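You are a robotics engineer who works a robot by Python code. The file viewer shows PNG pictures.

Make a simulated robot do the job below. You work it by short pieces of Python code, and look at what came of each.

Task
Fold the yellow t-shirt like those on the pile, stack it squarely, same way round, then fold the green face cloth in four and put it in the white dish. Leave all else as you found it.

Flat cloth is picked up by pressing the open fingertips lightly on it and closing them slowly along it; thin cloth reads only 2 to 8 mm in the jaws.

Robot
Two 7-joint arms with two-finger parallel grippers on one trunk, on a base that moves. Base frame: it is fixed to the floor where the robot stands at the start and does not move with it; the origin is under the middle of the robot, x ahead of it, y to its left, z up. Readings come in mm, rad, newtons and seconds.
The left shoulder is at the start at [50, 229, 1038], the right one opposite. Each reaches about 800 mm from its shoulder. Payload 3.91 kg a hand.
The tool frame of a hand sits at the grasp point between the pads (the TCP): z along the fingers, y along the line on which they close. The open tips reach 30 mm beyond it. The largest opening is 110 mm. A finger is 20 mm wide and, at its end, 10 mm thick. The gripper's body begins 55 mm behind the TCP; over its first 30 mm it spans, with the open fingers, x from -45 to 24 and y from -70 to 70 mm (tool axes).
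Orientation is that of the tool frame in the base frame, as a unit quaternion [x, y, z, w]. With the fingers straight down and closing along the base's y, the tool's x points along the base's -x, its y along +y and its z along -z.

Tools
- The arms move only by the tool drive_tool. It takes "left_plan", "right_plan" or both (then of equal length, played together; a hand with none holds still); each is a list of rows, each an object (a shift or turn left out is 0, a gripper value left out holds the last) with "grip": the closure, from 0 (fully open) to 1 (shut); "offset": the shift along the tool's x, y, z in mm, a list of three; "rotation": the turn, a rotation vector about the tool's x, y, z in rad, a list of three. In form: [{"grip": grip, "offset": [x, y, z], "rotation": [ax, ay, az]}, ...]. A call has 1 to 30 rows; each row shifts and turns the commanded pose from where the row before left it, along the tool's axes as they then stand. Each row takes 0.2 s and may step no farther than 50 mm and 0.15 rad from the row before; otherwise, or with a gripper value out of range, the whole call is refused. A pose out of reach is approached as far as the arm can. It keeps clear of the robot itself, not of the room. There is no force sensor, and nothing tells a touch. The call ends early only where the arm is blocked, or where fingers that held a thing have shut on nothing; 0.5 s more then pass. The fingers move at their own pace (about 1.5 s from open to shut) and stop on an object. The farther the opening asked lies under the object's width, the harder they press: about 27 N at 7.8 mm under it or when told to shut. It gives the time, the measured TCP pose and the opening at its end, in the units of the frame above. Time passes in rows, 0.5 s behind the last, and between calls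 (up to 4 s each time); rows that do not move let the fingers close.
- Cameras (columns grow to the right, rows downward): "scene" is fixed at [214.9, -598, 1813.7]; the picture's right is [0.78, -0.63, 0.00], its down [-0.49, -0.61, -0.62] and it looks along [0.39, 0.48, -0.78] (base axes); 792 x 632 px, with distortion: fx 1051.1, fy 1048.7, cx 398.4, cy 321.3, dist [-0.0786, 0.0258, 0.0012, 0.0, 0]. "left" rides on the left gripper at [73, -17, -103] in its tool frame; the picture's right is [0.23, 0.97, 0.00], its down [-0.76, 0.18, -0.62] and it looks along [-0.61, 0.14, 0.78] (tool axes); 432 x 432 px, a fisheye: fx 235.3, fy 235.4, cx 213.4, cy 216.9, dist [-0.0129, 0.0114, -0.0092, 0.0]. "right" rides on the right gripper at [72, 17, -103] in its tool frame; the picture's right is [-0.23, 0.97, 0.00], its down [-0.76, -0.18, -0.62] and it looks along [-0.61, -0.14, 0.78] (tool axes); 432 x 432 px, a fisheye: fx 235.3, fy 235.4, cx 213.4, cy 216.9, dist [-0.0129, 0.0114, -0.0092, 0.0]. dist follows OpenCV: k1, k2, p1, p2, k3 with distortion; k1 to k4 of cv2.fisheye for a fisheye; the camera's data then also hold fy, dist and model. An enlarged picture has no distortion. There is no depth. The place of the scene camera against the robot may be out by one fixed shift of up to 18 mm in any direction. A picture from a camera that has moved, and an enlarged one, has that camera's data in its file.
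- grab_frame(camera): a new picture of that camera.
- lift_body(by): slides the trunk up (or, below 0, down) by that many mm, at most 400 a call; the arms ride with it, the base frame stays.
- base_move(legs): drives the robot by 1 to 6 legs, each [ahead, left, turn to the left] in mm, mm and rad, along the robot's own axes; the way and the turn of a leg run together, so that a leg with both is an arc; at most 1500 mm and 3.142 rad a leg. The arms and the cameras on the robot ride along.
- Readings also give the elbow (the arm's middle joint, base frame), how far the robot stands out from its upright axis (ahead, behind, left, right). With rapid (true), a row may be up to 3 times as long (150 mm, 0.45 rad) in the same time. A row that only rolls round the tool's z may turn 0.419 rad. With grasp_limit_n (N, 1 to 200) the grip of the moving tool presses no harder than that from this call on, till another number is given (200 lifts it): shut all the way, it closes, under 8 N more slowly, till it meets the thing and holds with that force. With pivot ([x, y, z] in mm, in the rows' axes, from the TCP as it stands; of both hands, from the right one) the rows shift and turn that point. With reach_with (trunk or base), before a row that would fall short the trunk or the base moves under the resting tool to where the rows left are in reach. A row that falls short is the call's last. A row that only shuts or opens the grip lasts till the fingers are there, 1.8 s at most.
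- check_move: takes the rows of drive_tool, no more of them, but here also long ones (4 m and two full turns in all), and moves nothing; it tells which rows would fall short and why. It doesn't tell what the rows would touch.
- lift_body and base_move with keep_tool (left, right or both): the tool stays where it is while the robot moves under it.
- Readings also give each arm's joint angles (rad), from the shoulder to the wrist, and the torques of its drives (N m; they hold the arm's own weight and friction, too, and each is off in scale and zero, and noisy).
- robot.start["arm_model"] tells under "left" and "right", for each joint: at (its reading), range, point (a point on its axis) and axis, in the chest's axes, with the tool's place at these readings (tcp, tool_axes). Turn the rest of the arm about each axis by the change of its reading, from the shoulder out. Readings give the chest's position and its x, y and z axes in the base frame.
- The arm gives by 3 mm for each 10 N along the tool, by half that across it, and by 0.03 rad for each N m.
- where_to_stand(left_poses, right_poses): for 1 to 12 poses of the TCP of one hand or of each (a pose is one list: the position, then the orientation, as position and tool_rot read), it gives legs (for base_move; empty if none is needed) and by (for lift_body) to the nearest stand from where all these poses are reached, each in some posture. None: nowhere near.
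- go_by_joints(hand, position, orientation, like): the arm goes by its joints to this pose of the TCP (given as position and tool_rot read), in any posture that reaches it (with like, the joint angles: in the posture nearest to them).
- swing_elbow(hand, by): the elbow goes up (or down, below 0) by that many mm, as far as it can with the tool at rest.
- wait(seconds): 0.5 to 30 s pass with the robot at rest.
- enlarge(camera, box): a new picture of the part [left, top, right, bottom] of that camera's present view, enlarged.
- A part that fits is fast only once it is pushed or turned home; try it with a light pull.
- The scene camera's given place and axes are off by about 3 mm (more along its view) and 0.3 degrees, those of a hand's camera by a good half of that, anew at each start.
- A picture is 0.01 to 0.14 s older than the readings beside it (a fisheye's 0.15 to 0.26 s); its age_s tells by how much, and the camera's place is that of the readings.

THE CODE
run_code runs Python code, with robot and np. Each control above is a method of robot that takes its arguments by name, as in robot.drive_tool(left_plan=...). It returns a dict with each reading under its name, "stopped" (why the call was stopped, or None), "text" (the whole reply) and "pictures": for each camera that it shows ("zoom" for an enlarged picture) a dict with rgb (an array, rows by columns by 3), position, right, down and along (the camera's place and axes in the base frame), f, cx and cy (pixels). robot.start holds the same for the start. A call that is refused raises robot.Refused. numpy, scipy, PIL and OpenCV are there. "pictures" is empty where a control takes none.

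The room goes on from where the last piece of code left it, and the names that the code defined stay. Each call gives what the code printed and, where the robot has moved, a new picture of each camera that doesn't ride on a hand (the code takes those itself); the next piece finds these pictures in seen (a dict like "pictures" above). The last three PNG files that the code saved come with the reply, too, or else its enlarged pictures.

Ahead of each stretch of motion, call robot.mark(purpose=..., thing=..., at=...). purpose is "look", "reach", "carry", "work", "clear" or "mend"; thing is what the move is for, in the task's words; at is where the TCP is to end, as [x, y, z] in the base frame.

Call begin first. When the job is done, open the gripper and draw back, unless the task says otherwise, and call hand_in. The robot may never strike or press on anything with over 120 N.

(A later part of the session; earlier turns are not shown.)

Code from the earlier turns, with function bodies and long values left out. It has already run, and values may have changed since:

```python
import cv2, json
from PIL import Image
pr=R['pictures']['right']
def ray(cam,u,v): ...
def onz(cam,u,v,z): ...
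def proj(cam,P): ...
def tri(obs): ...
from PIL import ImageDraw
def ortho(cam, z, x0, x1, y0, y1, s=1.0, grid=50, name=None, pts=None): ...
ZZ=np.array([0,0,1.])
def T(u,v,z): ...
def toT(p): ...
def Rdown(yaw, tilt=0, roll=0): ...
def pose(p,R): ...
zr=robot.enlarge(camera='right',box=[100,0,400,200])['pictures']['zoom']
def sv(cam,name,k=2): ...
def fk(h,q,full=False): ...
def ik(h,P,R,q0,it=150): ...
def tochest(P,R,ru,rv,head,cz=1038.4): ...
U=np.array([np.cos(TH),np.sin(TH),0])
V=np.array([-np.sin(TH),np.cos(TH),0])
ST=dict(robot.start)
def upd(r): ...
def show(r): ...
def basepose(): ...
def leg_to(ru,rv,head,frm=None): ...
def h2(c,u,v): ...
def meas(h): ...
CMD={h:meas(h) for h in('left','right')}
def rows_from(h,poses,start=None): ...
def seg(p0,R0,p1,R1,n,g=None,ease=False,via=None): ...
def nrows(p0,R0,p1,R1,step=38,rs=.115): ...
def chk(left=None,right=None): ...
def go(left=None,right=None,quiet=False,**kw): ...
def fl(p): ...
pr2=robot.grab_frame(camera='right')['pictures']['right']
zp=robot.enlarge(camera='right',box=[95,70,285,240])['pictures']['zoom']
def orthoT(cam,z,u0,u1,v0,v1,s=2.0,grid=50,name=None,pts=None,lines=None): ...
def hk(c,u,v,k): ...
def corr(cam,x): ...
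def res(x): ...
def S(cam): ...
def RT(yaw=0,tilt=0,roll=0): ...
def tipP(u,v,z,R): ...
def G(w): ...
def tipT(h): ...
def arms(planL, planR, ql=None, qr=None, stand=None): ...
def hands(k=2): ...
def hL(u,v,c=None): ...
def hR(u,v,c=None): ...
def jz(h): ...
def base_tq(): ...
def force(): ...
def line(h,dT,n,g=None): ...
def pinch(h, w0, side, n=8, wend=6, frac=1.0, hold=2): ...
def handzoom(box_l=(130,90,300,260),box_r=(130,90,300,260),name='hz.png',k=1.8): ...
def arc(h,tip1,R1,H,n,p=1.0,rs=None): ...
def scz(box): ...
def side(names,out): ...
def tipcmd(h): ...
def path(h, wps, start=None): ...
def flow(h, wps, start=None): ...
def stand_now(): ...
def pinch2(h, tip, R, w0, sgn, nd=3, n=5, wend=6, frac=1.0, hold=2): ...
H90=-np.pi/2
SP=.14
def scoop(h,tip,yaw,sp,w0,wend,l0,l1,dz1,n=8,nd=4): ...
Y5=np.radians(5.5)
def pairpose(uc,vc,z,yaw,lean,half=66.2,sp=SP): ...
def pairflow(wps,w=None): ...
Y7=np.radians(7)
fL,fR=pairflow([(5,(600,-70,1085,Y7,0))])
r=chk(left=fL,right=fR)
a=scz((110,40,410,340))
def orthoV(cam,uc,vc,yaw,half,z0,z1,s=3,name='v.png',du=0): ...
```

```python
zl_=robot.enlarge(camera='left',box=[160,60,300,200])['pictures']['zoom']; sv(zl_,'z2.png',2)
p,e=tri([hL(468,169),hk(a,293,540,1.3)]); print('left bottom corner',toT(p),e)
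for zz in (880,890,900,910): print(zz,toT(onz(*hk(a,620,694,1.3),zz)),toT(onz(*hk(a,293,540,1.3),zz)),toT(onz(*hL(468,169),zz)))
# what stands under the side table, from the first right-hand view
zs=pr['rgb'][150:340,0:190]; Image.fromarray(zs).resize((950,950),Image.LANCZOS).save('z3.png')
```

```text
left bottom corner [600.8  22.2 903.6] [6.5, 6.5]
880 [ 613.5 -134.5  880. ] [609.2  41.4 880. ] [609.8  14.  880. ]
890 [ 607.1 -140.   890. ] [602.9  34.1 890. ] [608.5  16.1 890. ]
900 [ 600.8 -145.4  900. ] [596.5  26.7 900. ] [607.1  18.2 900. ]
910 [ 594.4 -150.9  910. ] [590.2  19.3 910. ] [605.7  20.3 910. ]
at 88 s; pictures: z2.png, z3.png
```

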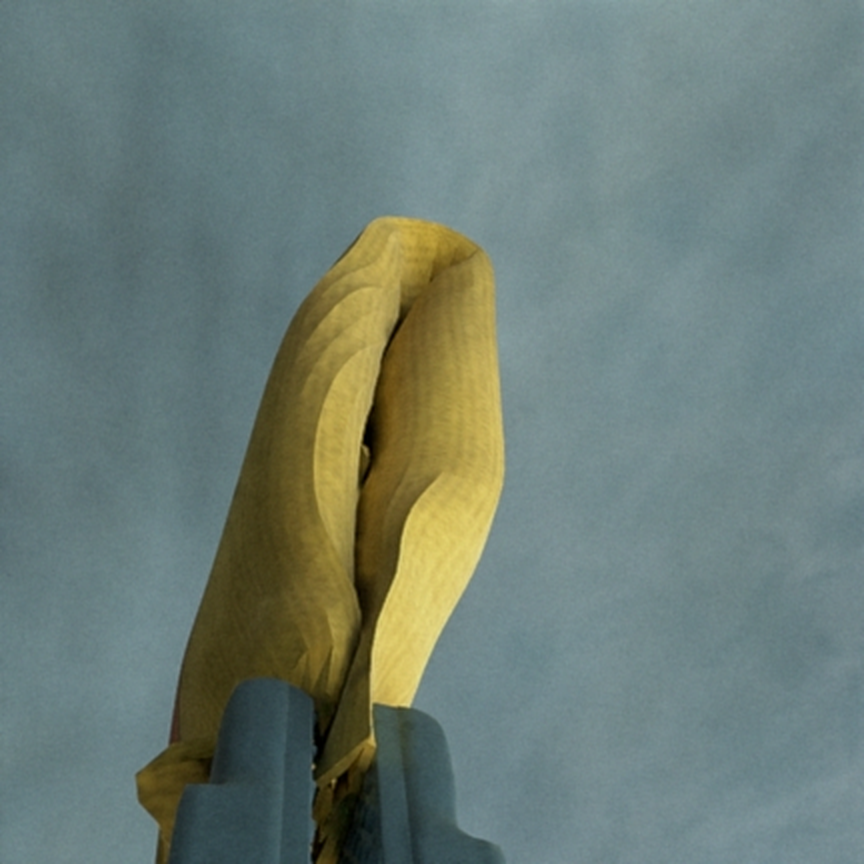

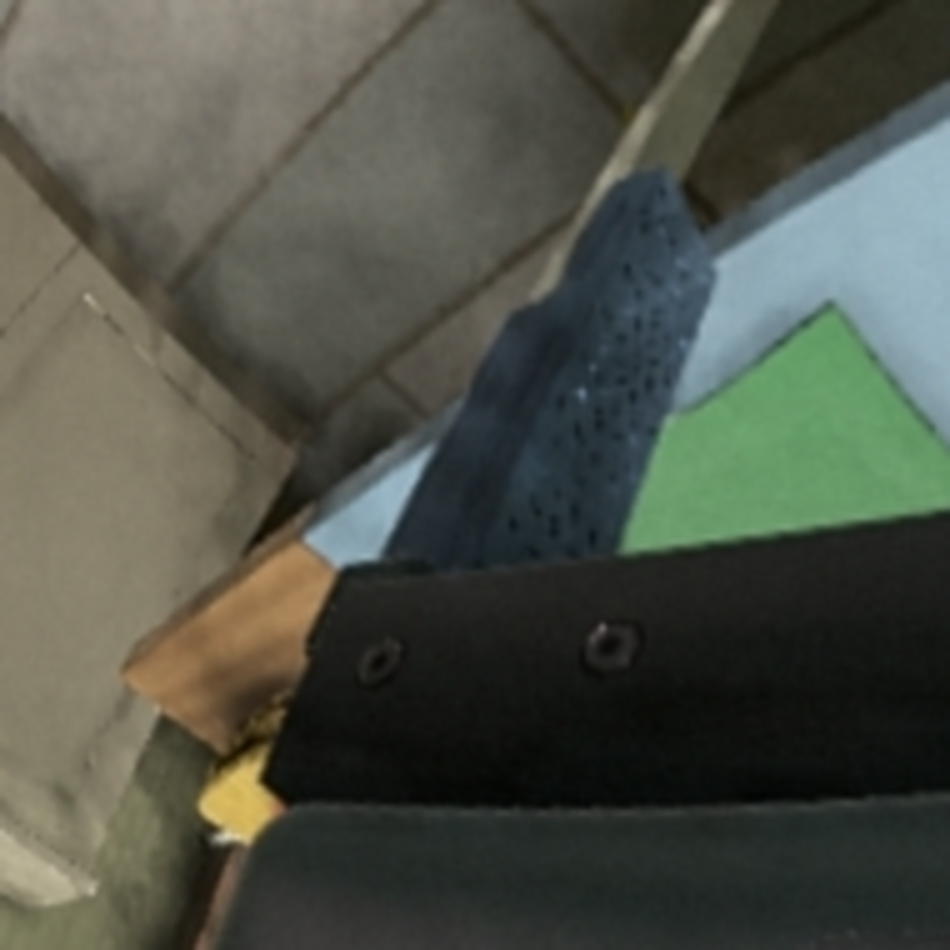

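```python
orthoT(pr,0,-500,900,-2000,300,s=.35,grid=200,name='a.png'); orthoT(pr2,0,-500,900,-2000,300,s=.35,grid=200,name='b.png'); side(['a.png','b.png'],'o1.png')
orthoT(zr,0,-500,900,-2000,300,s=.35,grid=200,name='o2.png');
```

```text
at 88 s; pictures: o1.png, o2.png
```

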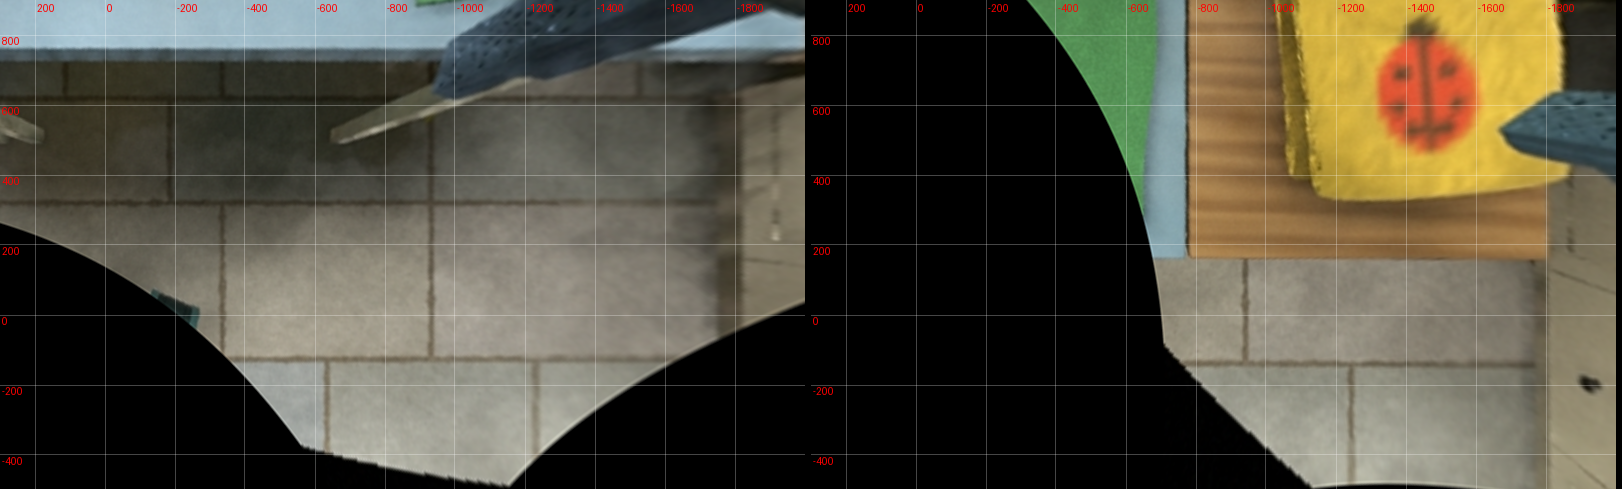

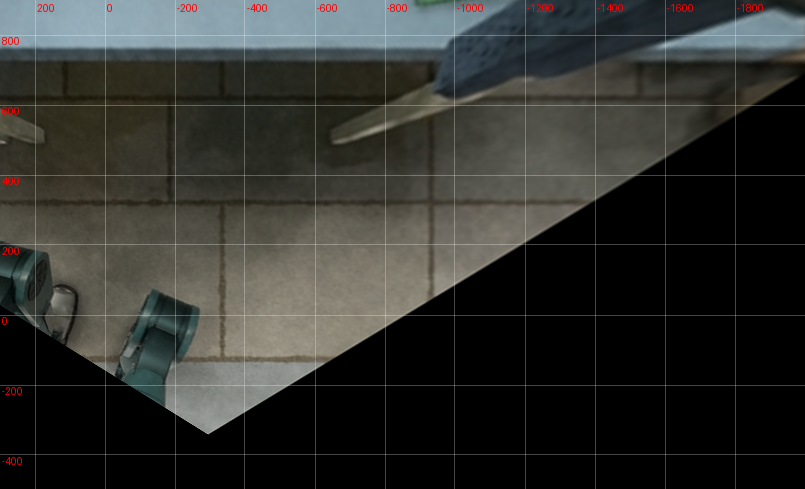

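```python
def drive(ru,rv,head):
    err={h:(meas(h)[1].T@(CMD[h][0]-meas(h)[0]),meas(h)[1].T@CMD[h][1]) for h in CMD}
    r=upd(robot.base_move(legs=[leg_to(ru,rv,head)]))
    for h in CMD:
        p,R=meas(h); CMD[h]=(p+R@err[h][0],R@err[h][1])
    show(r); return r
robot.mark(purpose='carry',thing='yellow t-shirt',at=fl(T(527,-820,1115)))
drive(168,-885,basepose()[1]); force()
hl,hr=hands(); handzoom((120,20,380,280),(120,20,380,280));
orthoT(hl,850,470,780,-1000,-740,s=2.5,grid=20,name='a.png'); orthoT(hr,850,470,780,-1000,-740,s=2.5,grid=20,name='b.png'); orthoT(zp,850,470,780,-1000,-740,s=2.5,grid=20,name='c.png'); side(['a.png','b.png','c.png'],'o1.png')
print(toT(hl['position']),toT(hr['position']))
```

```text
stopped None t 95.9
left T [ 521.5 -806.5 1115. ] w 6.3 q [2.176, 0.531, -1.415, 1.766, 2.206, -1.747, -0.061] elb [ 445.7 -507.6 1199.9]
right T [ 541.6 -945.6 1114.3] w 4.4 q [2.108, 0.504, -1.377, 1.686, -0.969, 1.801, -0.349] elb [  465.8 -1237.6  1185.9]
base [446.2, -781.0, 0.338] chestT [ 172.9 -879.4 1039.2] out [430.0, 300.0, 430.0, 420.0]
push N {'left': -0.0, 'right': -1.3} tips [ 522.2 -810.4 1085.3] [ 541.1 -941.4 1084.6] w 6.3 4.4
[ 493.6 -723.5 1207.4] [ 549.2 -887.  1226.7]
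at 96 s; pictures: scene, hands.png, hz.png, o1.png
```

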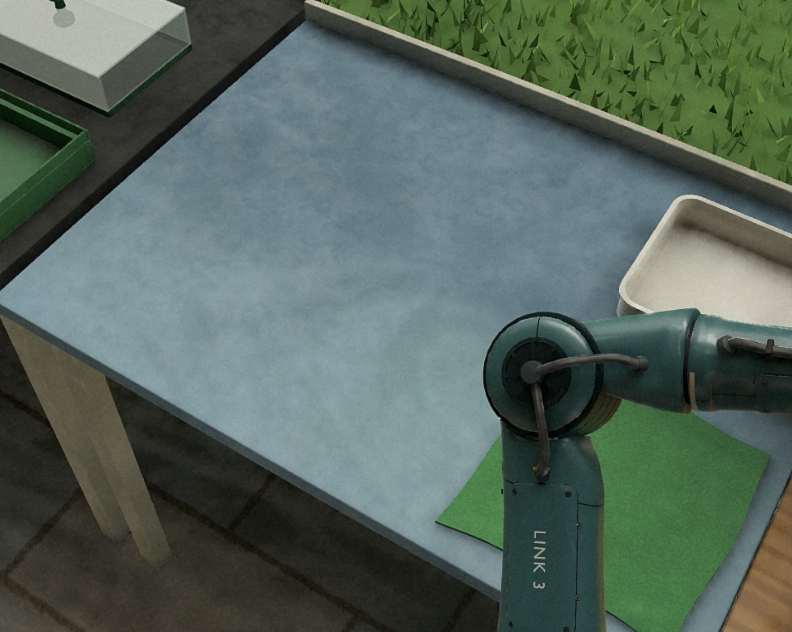

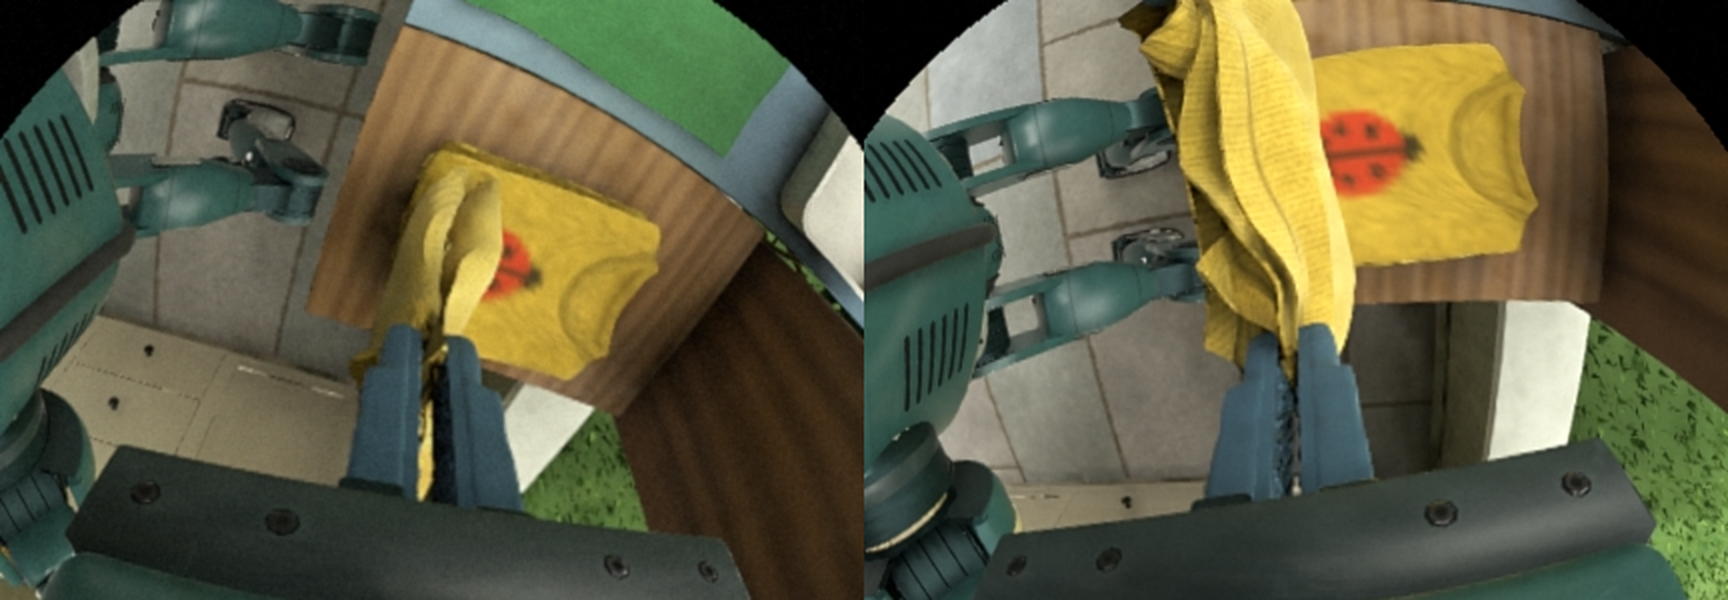

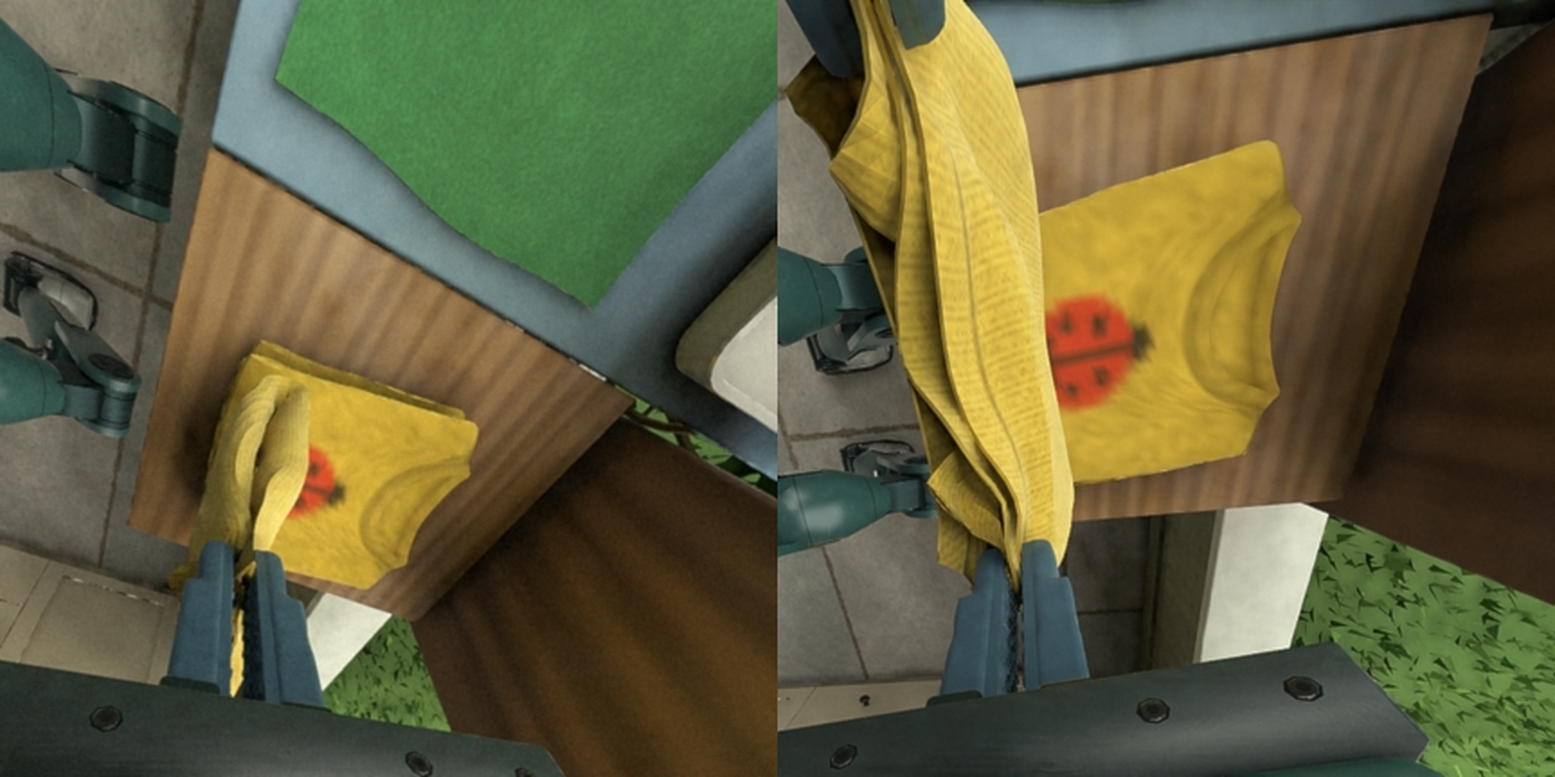

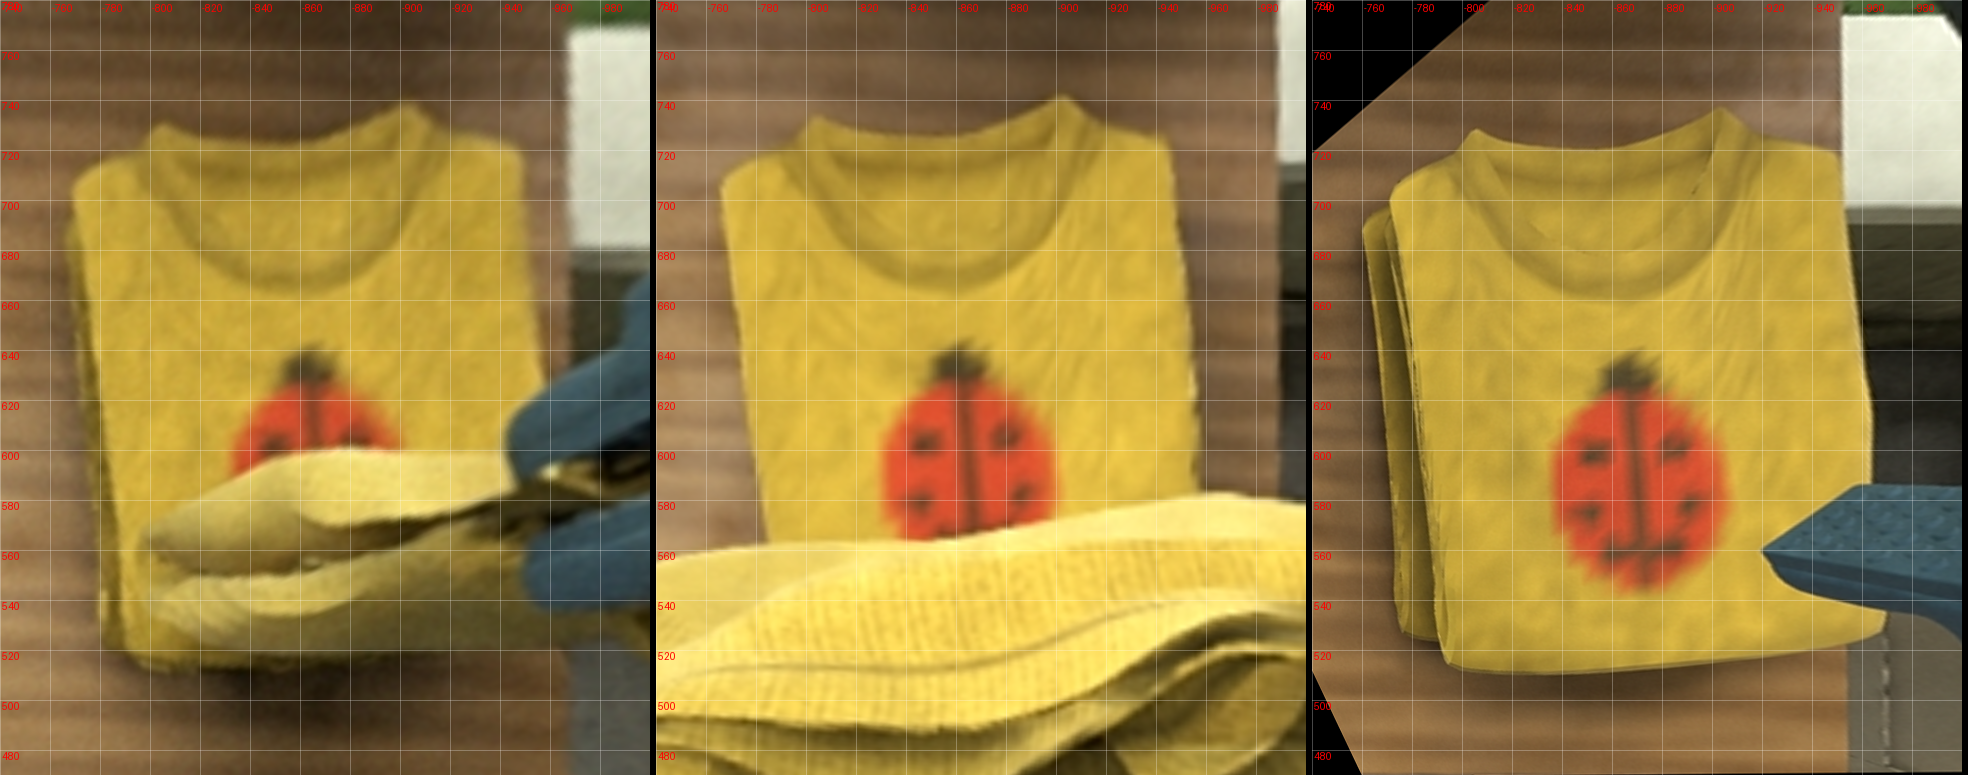

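```python
print('post',toT(onz(*hR(1607,100),797)),toT(onz(*hR(1600,290),797)),toT(onz(*hL(762,233),797)),toT(onz(*hL(622,412),797)))
print('tips',tipT('left'),tipT('right'),'cmd',tipcmd('left'),tipcmd('right'),ST['left_width'],ST['right_width'])
Y8=np.radians(8)
wps=[(3,(515,-882,1052,Y8,0))]
for k,th in enumerate(np.radians([15,30,45,60,75,86])):
    rr=186*(1-0.09*np.sin(2*th)); du=rr*np.sin(th)
    wps.append((3+2*(k+1)+(1 if k==5 else 0),(513+du,-882+du*24/186,860+rr*np.cos(th),Y8,-0.27*np.sin(th))))
for w in wps: print(w[0],np.round(w[1],2))
layL,layR=pairflow(wps)
r=chk(left=layL,right=layR); print(arms(layL,layR)[0])
```

```text
post [ 855.3 -785.2  797. ] [ 851.8 -989.2  797. ] [ 847.7 -715.4  797. ] [ 847.7 -995.6  797. ]
tips [ 522.2 -810.4 1085.3] [ 541.1 -941.4 1084.6] cmd [ 521.9 -810.1 1085.1] [ 540.3 -940.5 1084.6] 6.3 4.4
3 [ 5.150e+02 -8.820e+02  1.052e+03  1.400e-01  0.000e+00]
5 [ 5.58970e+02 -8.76070e+02  1.03158e+03  1.40000e-01 -7.00000e-02]
7 [ 5.98750e+02 -8.70940e+02  1.00853e+03  1.40000e-01 -1.30000e-01]
9 [ 6.3268e+02 -8.6656e+02  9.7968e+02  1.4000e-01 -1.9000e-01]
11 [ 6.6153e+02 -8.6284e+02  9.4575e+02  1.4000e-01 -2.3000e-01]
13 [ 6.8458e+02 -8.5986e+02  9.0597e+02  1.4000e-01 -2.6000e-01]
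16 [ 6.9622e+02 -8.5836e+02  8.7281e+02  1.4000e-01 -2.7000e-01]
left_plan 16 max step 30.3 0.035
right_plan 16 max step 30.3 0.035
every row is in reach
[(155, 0, 0), (156, 0, 0), (156, 0, 0), (156, 0, 0), (156, 0, 0), (156, 0, 0), (155, 0, 0), (155, 0, 0), (155, 0, 0), (155, 0, 0), (155, 0, 0), (155, 0, 0), (155, 0, 0), (155, 0, 0), (155, 0, 0), (155, 0, 0)]
at 96 s; pictures: scene
```

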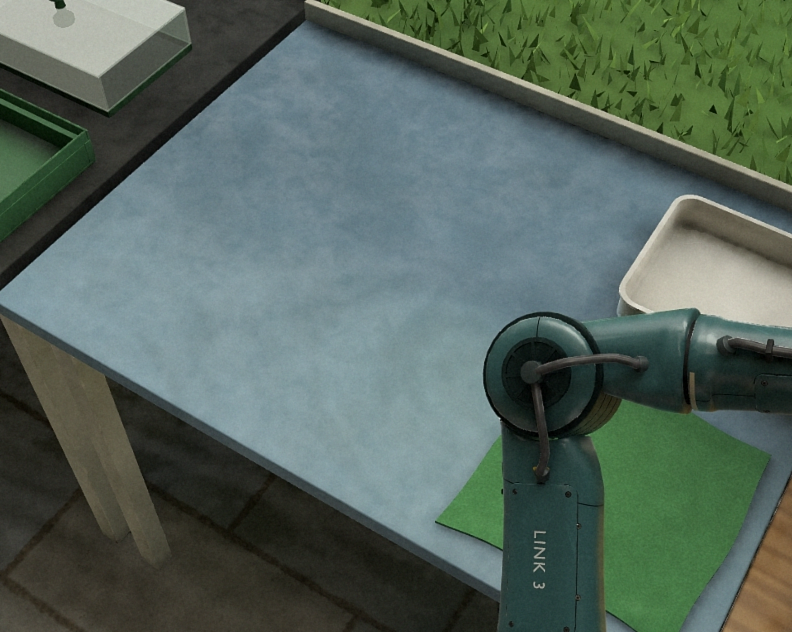

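```python
wps2=[(3,(513,-882,1050,Y8,0)),(4,(516,-881.5,1039,Y8,-.01)),(6,(552,-877,1028,Y8,-.07))]+[(w[0]+1,w[1]) for w in wps[2:]]
layL,layR=pairflow(wps2)
r=chk(left=layL,right=layR); assert 'every row' in r['text']
robot.mark(purpose='carry',thing='yellow t-shirt, onto the pile',at=fl(layL[-1][0]))
go(left=layL[:10],right=layR[:10],quiet=True); force()
hl,hr=hands(); handzoom((60,20,340,300),(40,20,320,300));
orthoT(hl,858,470,780,-1000,-740,s=2.5,grid=20,name='a.png'); orthoT(hr,858,470,780,-1000,-740,s=2.5,grid=20,name='b.png'); side(['a.png','b.png'],'o1.png')
print(toT(hl['position']),toT(hr['position']))
```

```text
left_plan 17 max step 26.7 0.033
right_plan 17 max step 26.7 0.033
every row is in reach
left err [ 0.5 -0.1  0.1] rot 0.008
right err [ 2.8 -1.5  1.3] rot 0.012
push N {'left': -7.0, 'right': -7.1} tips [ 624.1 -800.9  979.8] [ 644.9 -933.7  981. ] w 5.9 4.4
[ 620.9 -710.9 1103.3] [ 677.4 -874.9 1117.8]
at 99 s; pictures: scene, hands.png, hz.png, o1.png
```

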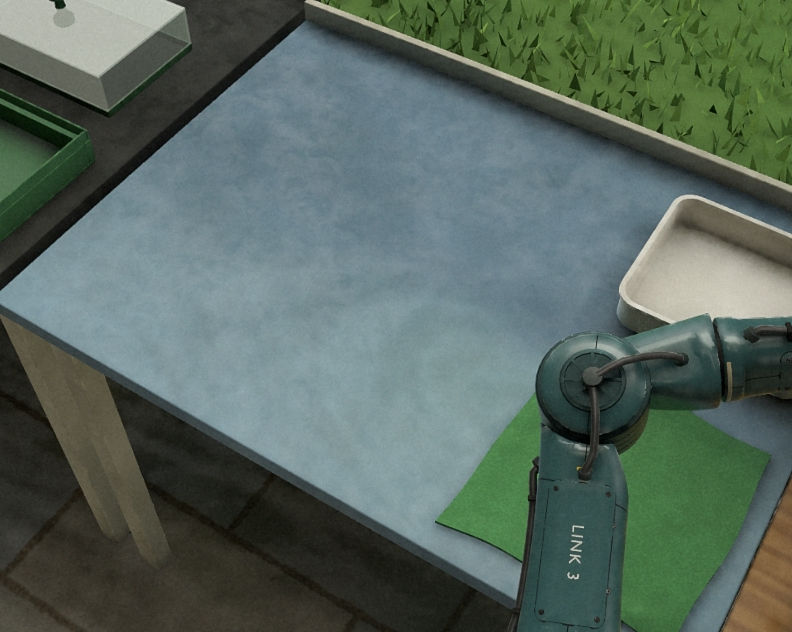

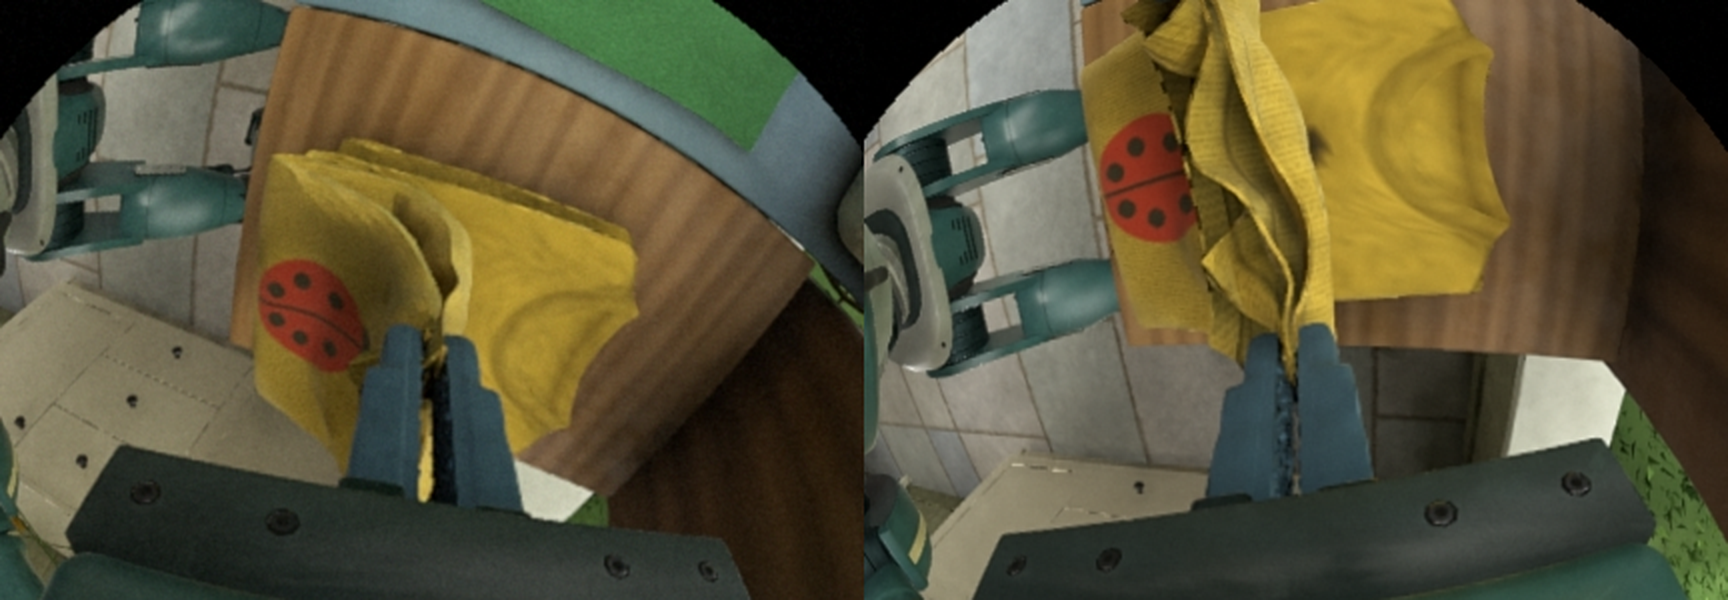

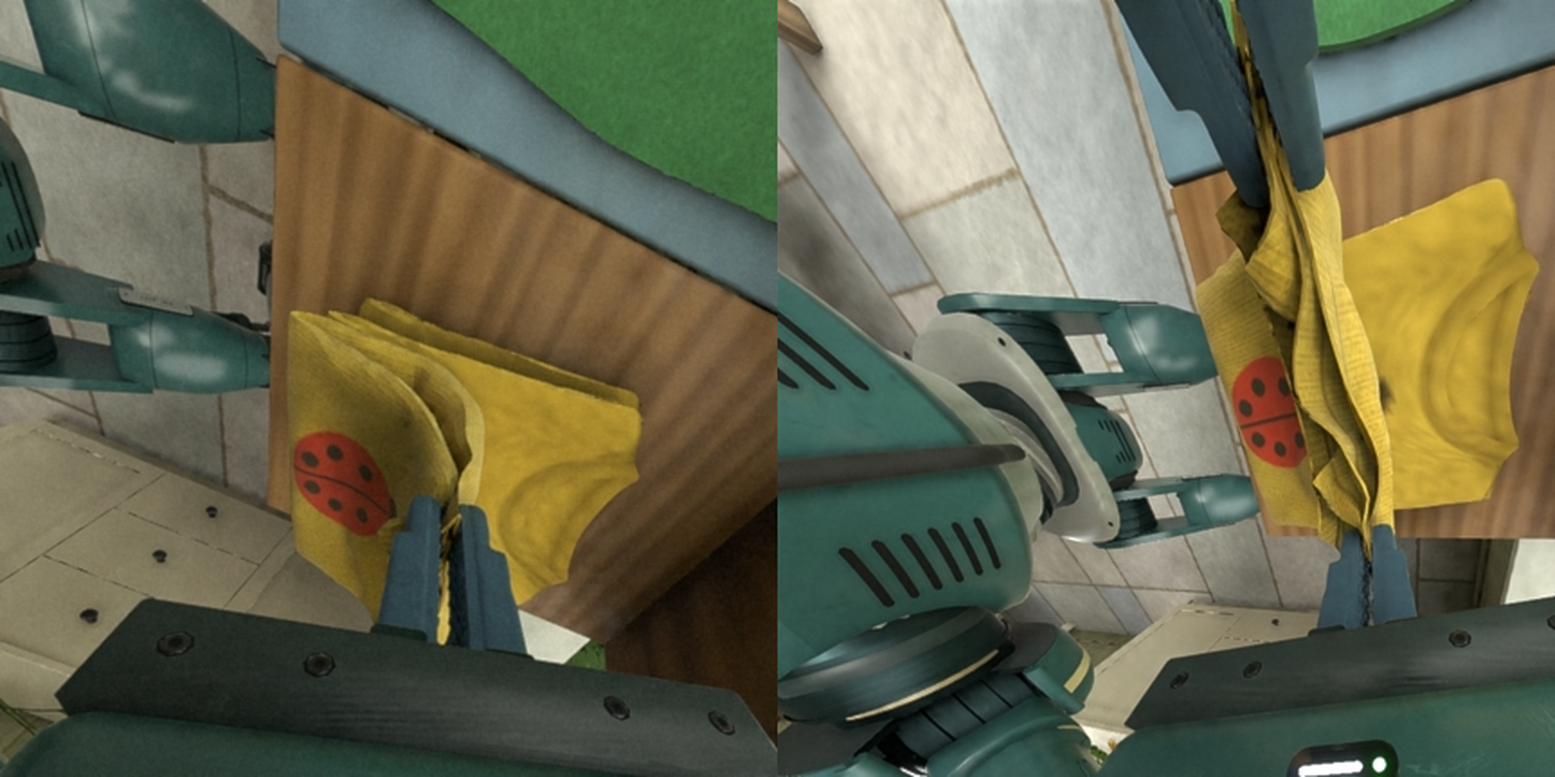

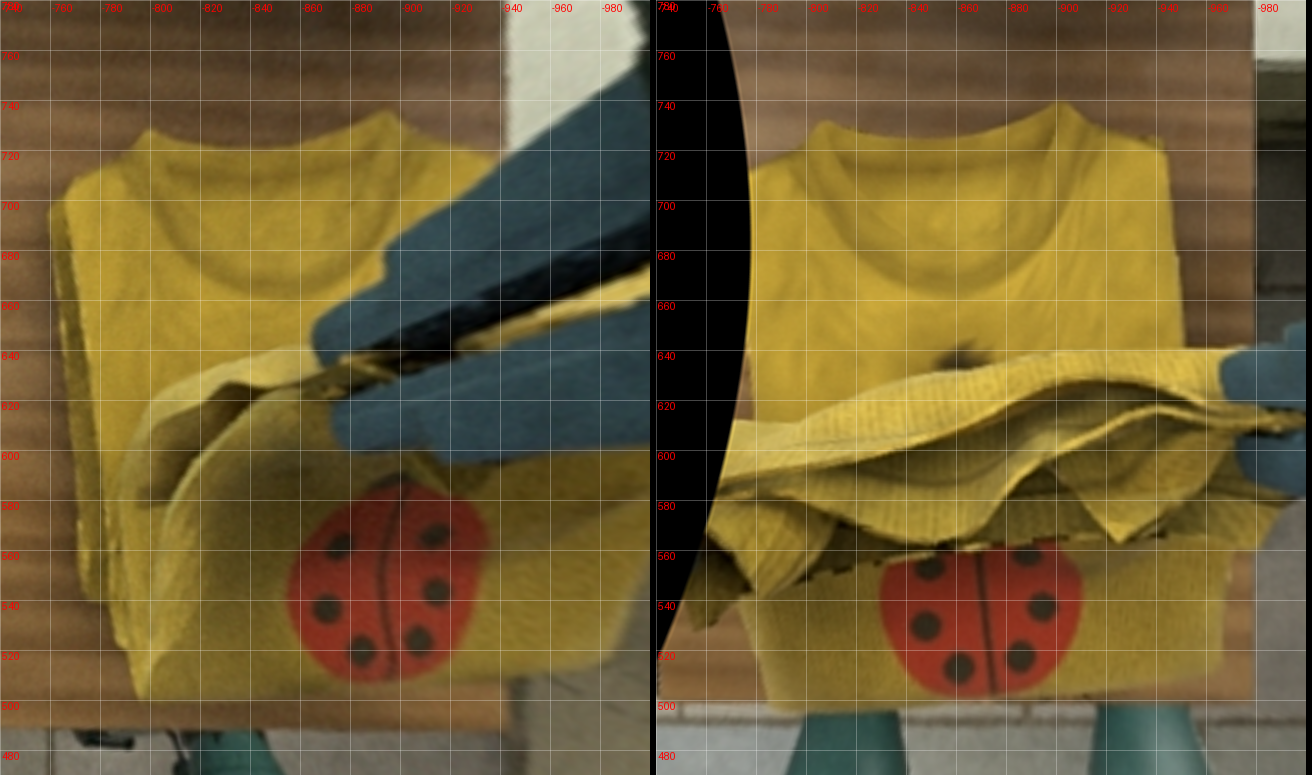

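```python
go(left=layL[10:],right=layR[10:],quiet=True); print(tipT('left'),tipT('right'),ST['left_width'],ST['right_width'])
hl,hr=hands(); handzoom((20,40,320,300),(20,20,320,280));
orthoT(hl,866,470,780,-1000,-740,s=2.5,grid=20,name='a.png'); orthoT(hr,866,470,780,-1000,-740,s=2.5,grid=20,name='b.png'); side(['a.png','b.png'],'o1.png')
print(toT(hl['position']),toT(hr['position']))
```

```text
left err [0.4 0.4 2. ] rot 0.009
right err [ 2.6 -2.8  2.7] rot 0.011
[ 687.7 -792.3  874.7] [ 708.3 -926.6  875.4] 6.3 4.4
[ 694.3 -700.4  997. ] [ 750.1 -866.4 1008.7]
at 101 s; pictures: scene, hands.png, hz.png, o1.png
```

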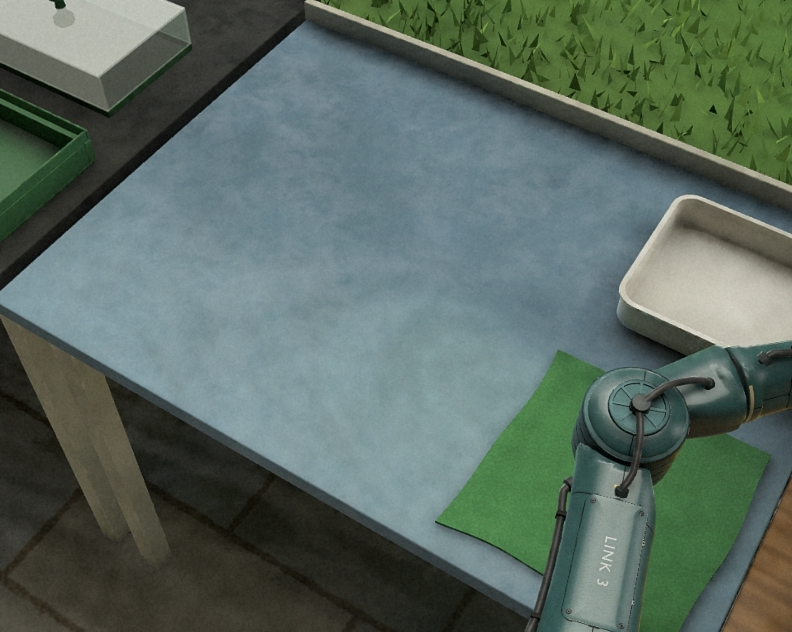

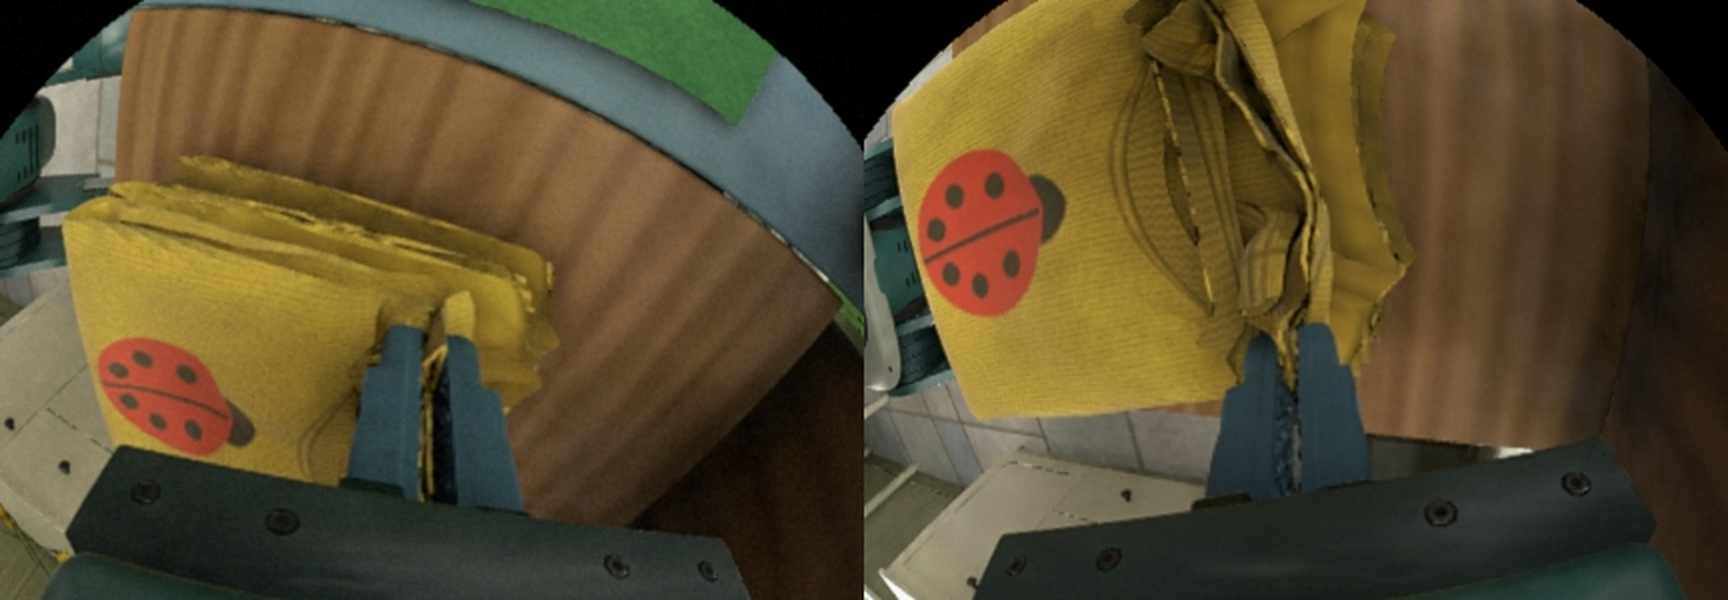

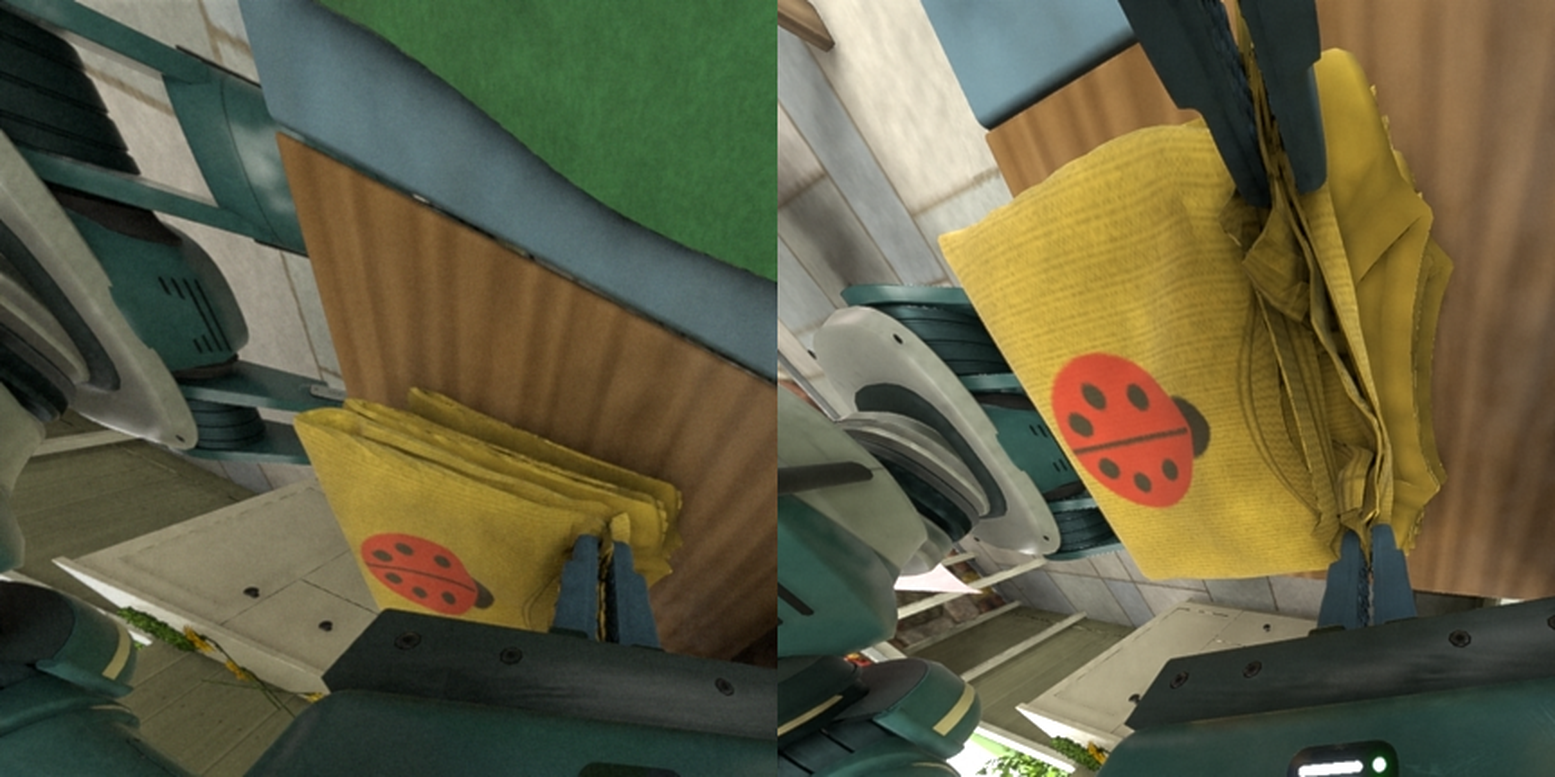

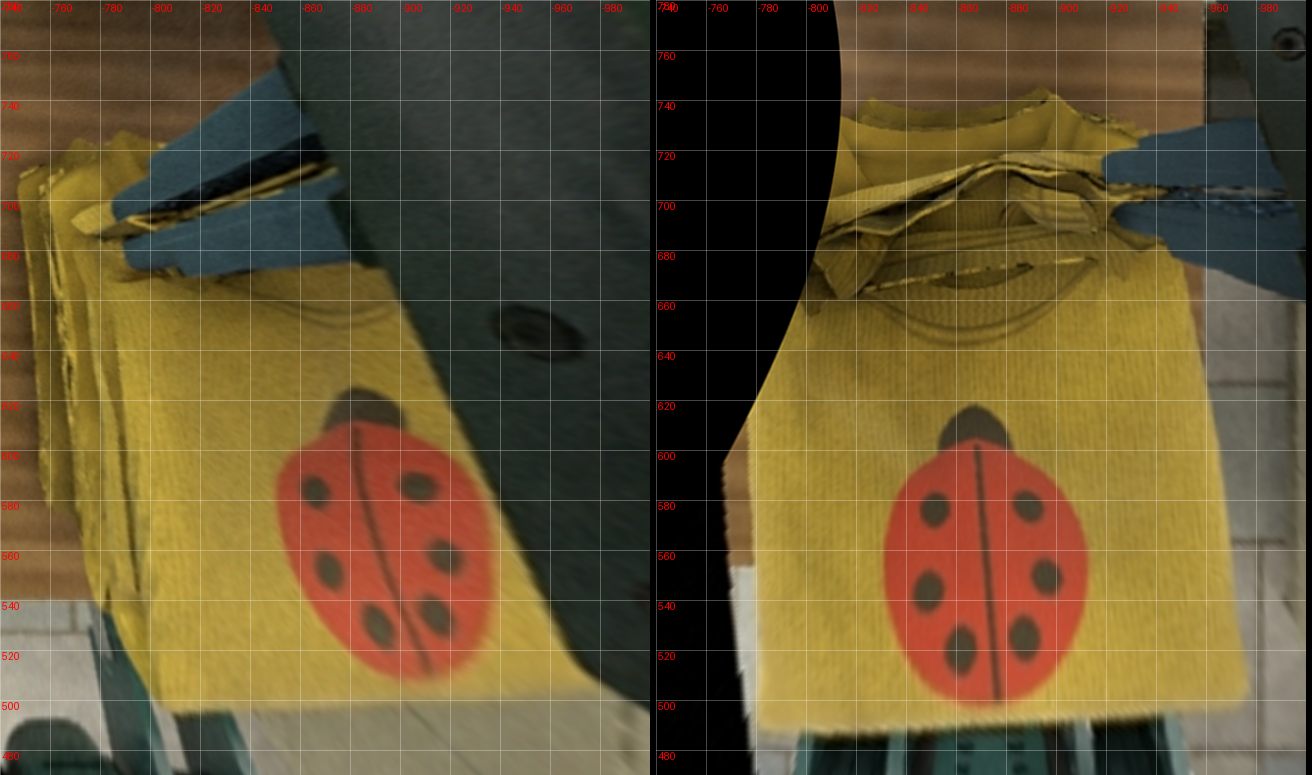

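```python
oL,oR=pairflow([(1,(699,-858,874,Y8,-.27),13),(2,(703,-857.5,877,Y8,-.26),22),(4,(708,-857,900,Y8,-.2),32),(7,(700,-858,945,Y8,-.05),32)])
r=chk(left=oL,right=oR); assert 'every row' in r['text']
robot.mark(purpose='clear',thing='yellow t-shirt',at=fl(oL[-1][0]))
go(left=oL,right=oR,quiet=True); print(tipT('left'),tipT('right'),ST['left_width'],ST['right_width'])
hl,hr=hands(); zl_,zr_=handzoom((50,50,320,280),(50,10,320,250));
orthoT(hl,872,470,780,-1000,-740,s=2.5,grid=20,name='a.png'); orthoT(hr,872,470,780,-1000,-740,s=2.5,grid=20,name='b.png'); side(['a.png','b.png'],'o1.png')
print(toT(hl['position']),toT(hr['position']))
```

```text
left_plan 7 max step 17.6 0.05
right_plan 7 max step 17.6 0.05
every row is in reach
left err [1.1 0.8 0.6] rot 0.004
right err [ 2.6 -2.3  1.5] rot 0.009
[ 691.8 -791.5  945.6] [ 712.1 -925.9  946.5] 32.2 31.8
[ 670.3 -703.8 1068.7] [ 726.1 -870.2 1087.7]
at 103 s; pictures: scene, hands.png, hz.png, o1.png
```

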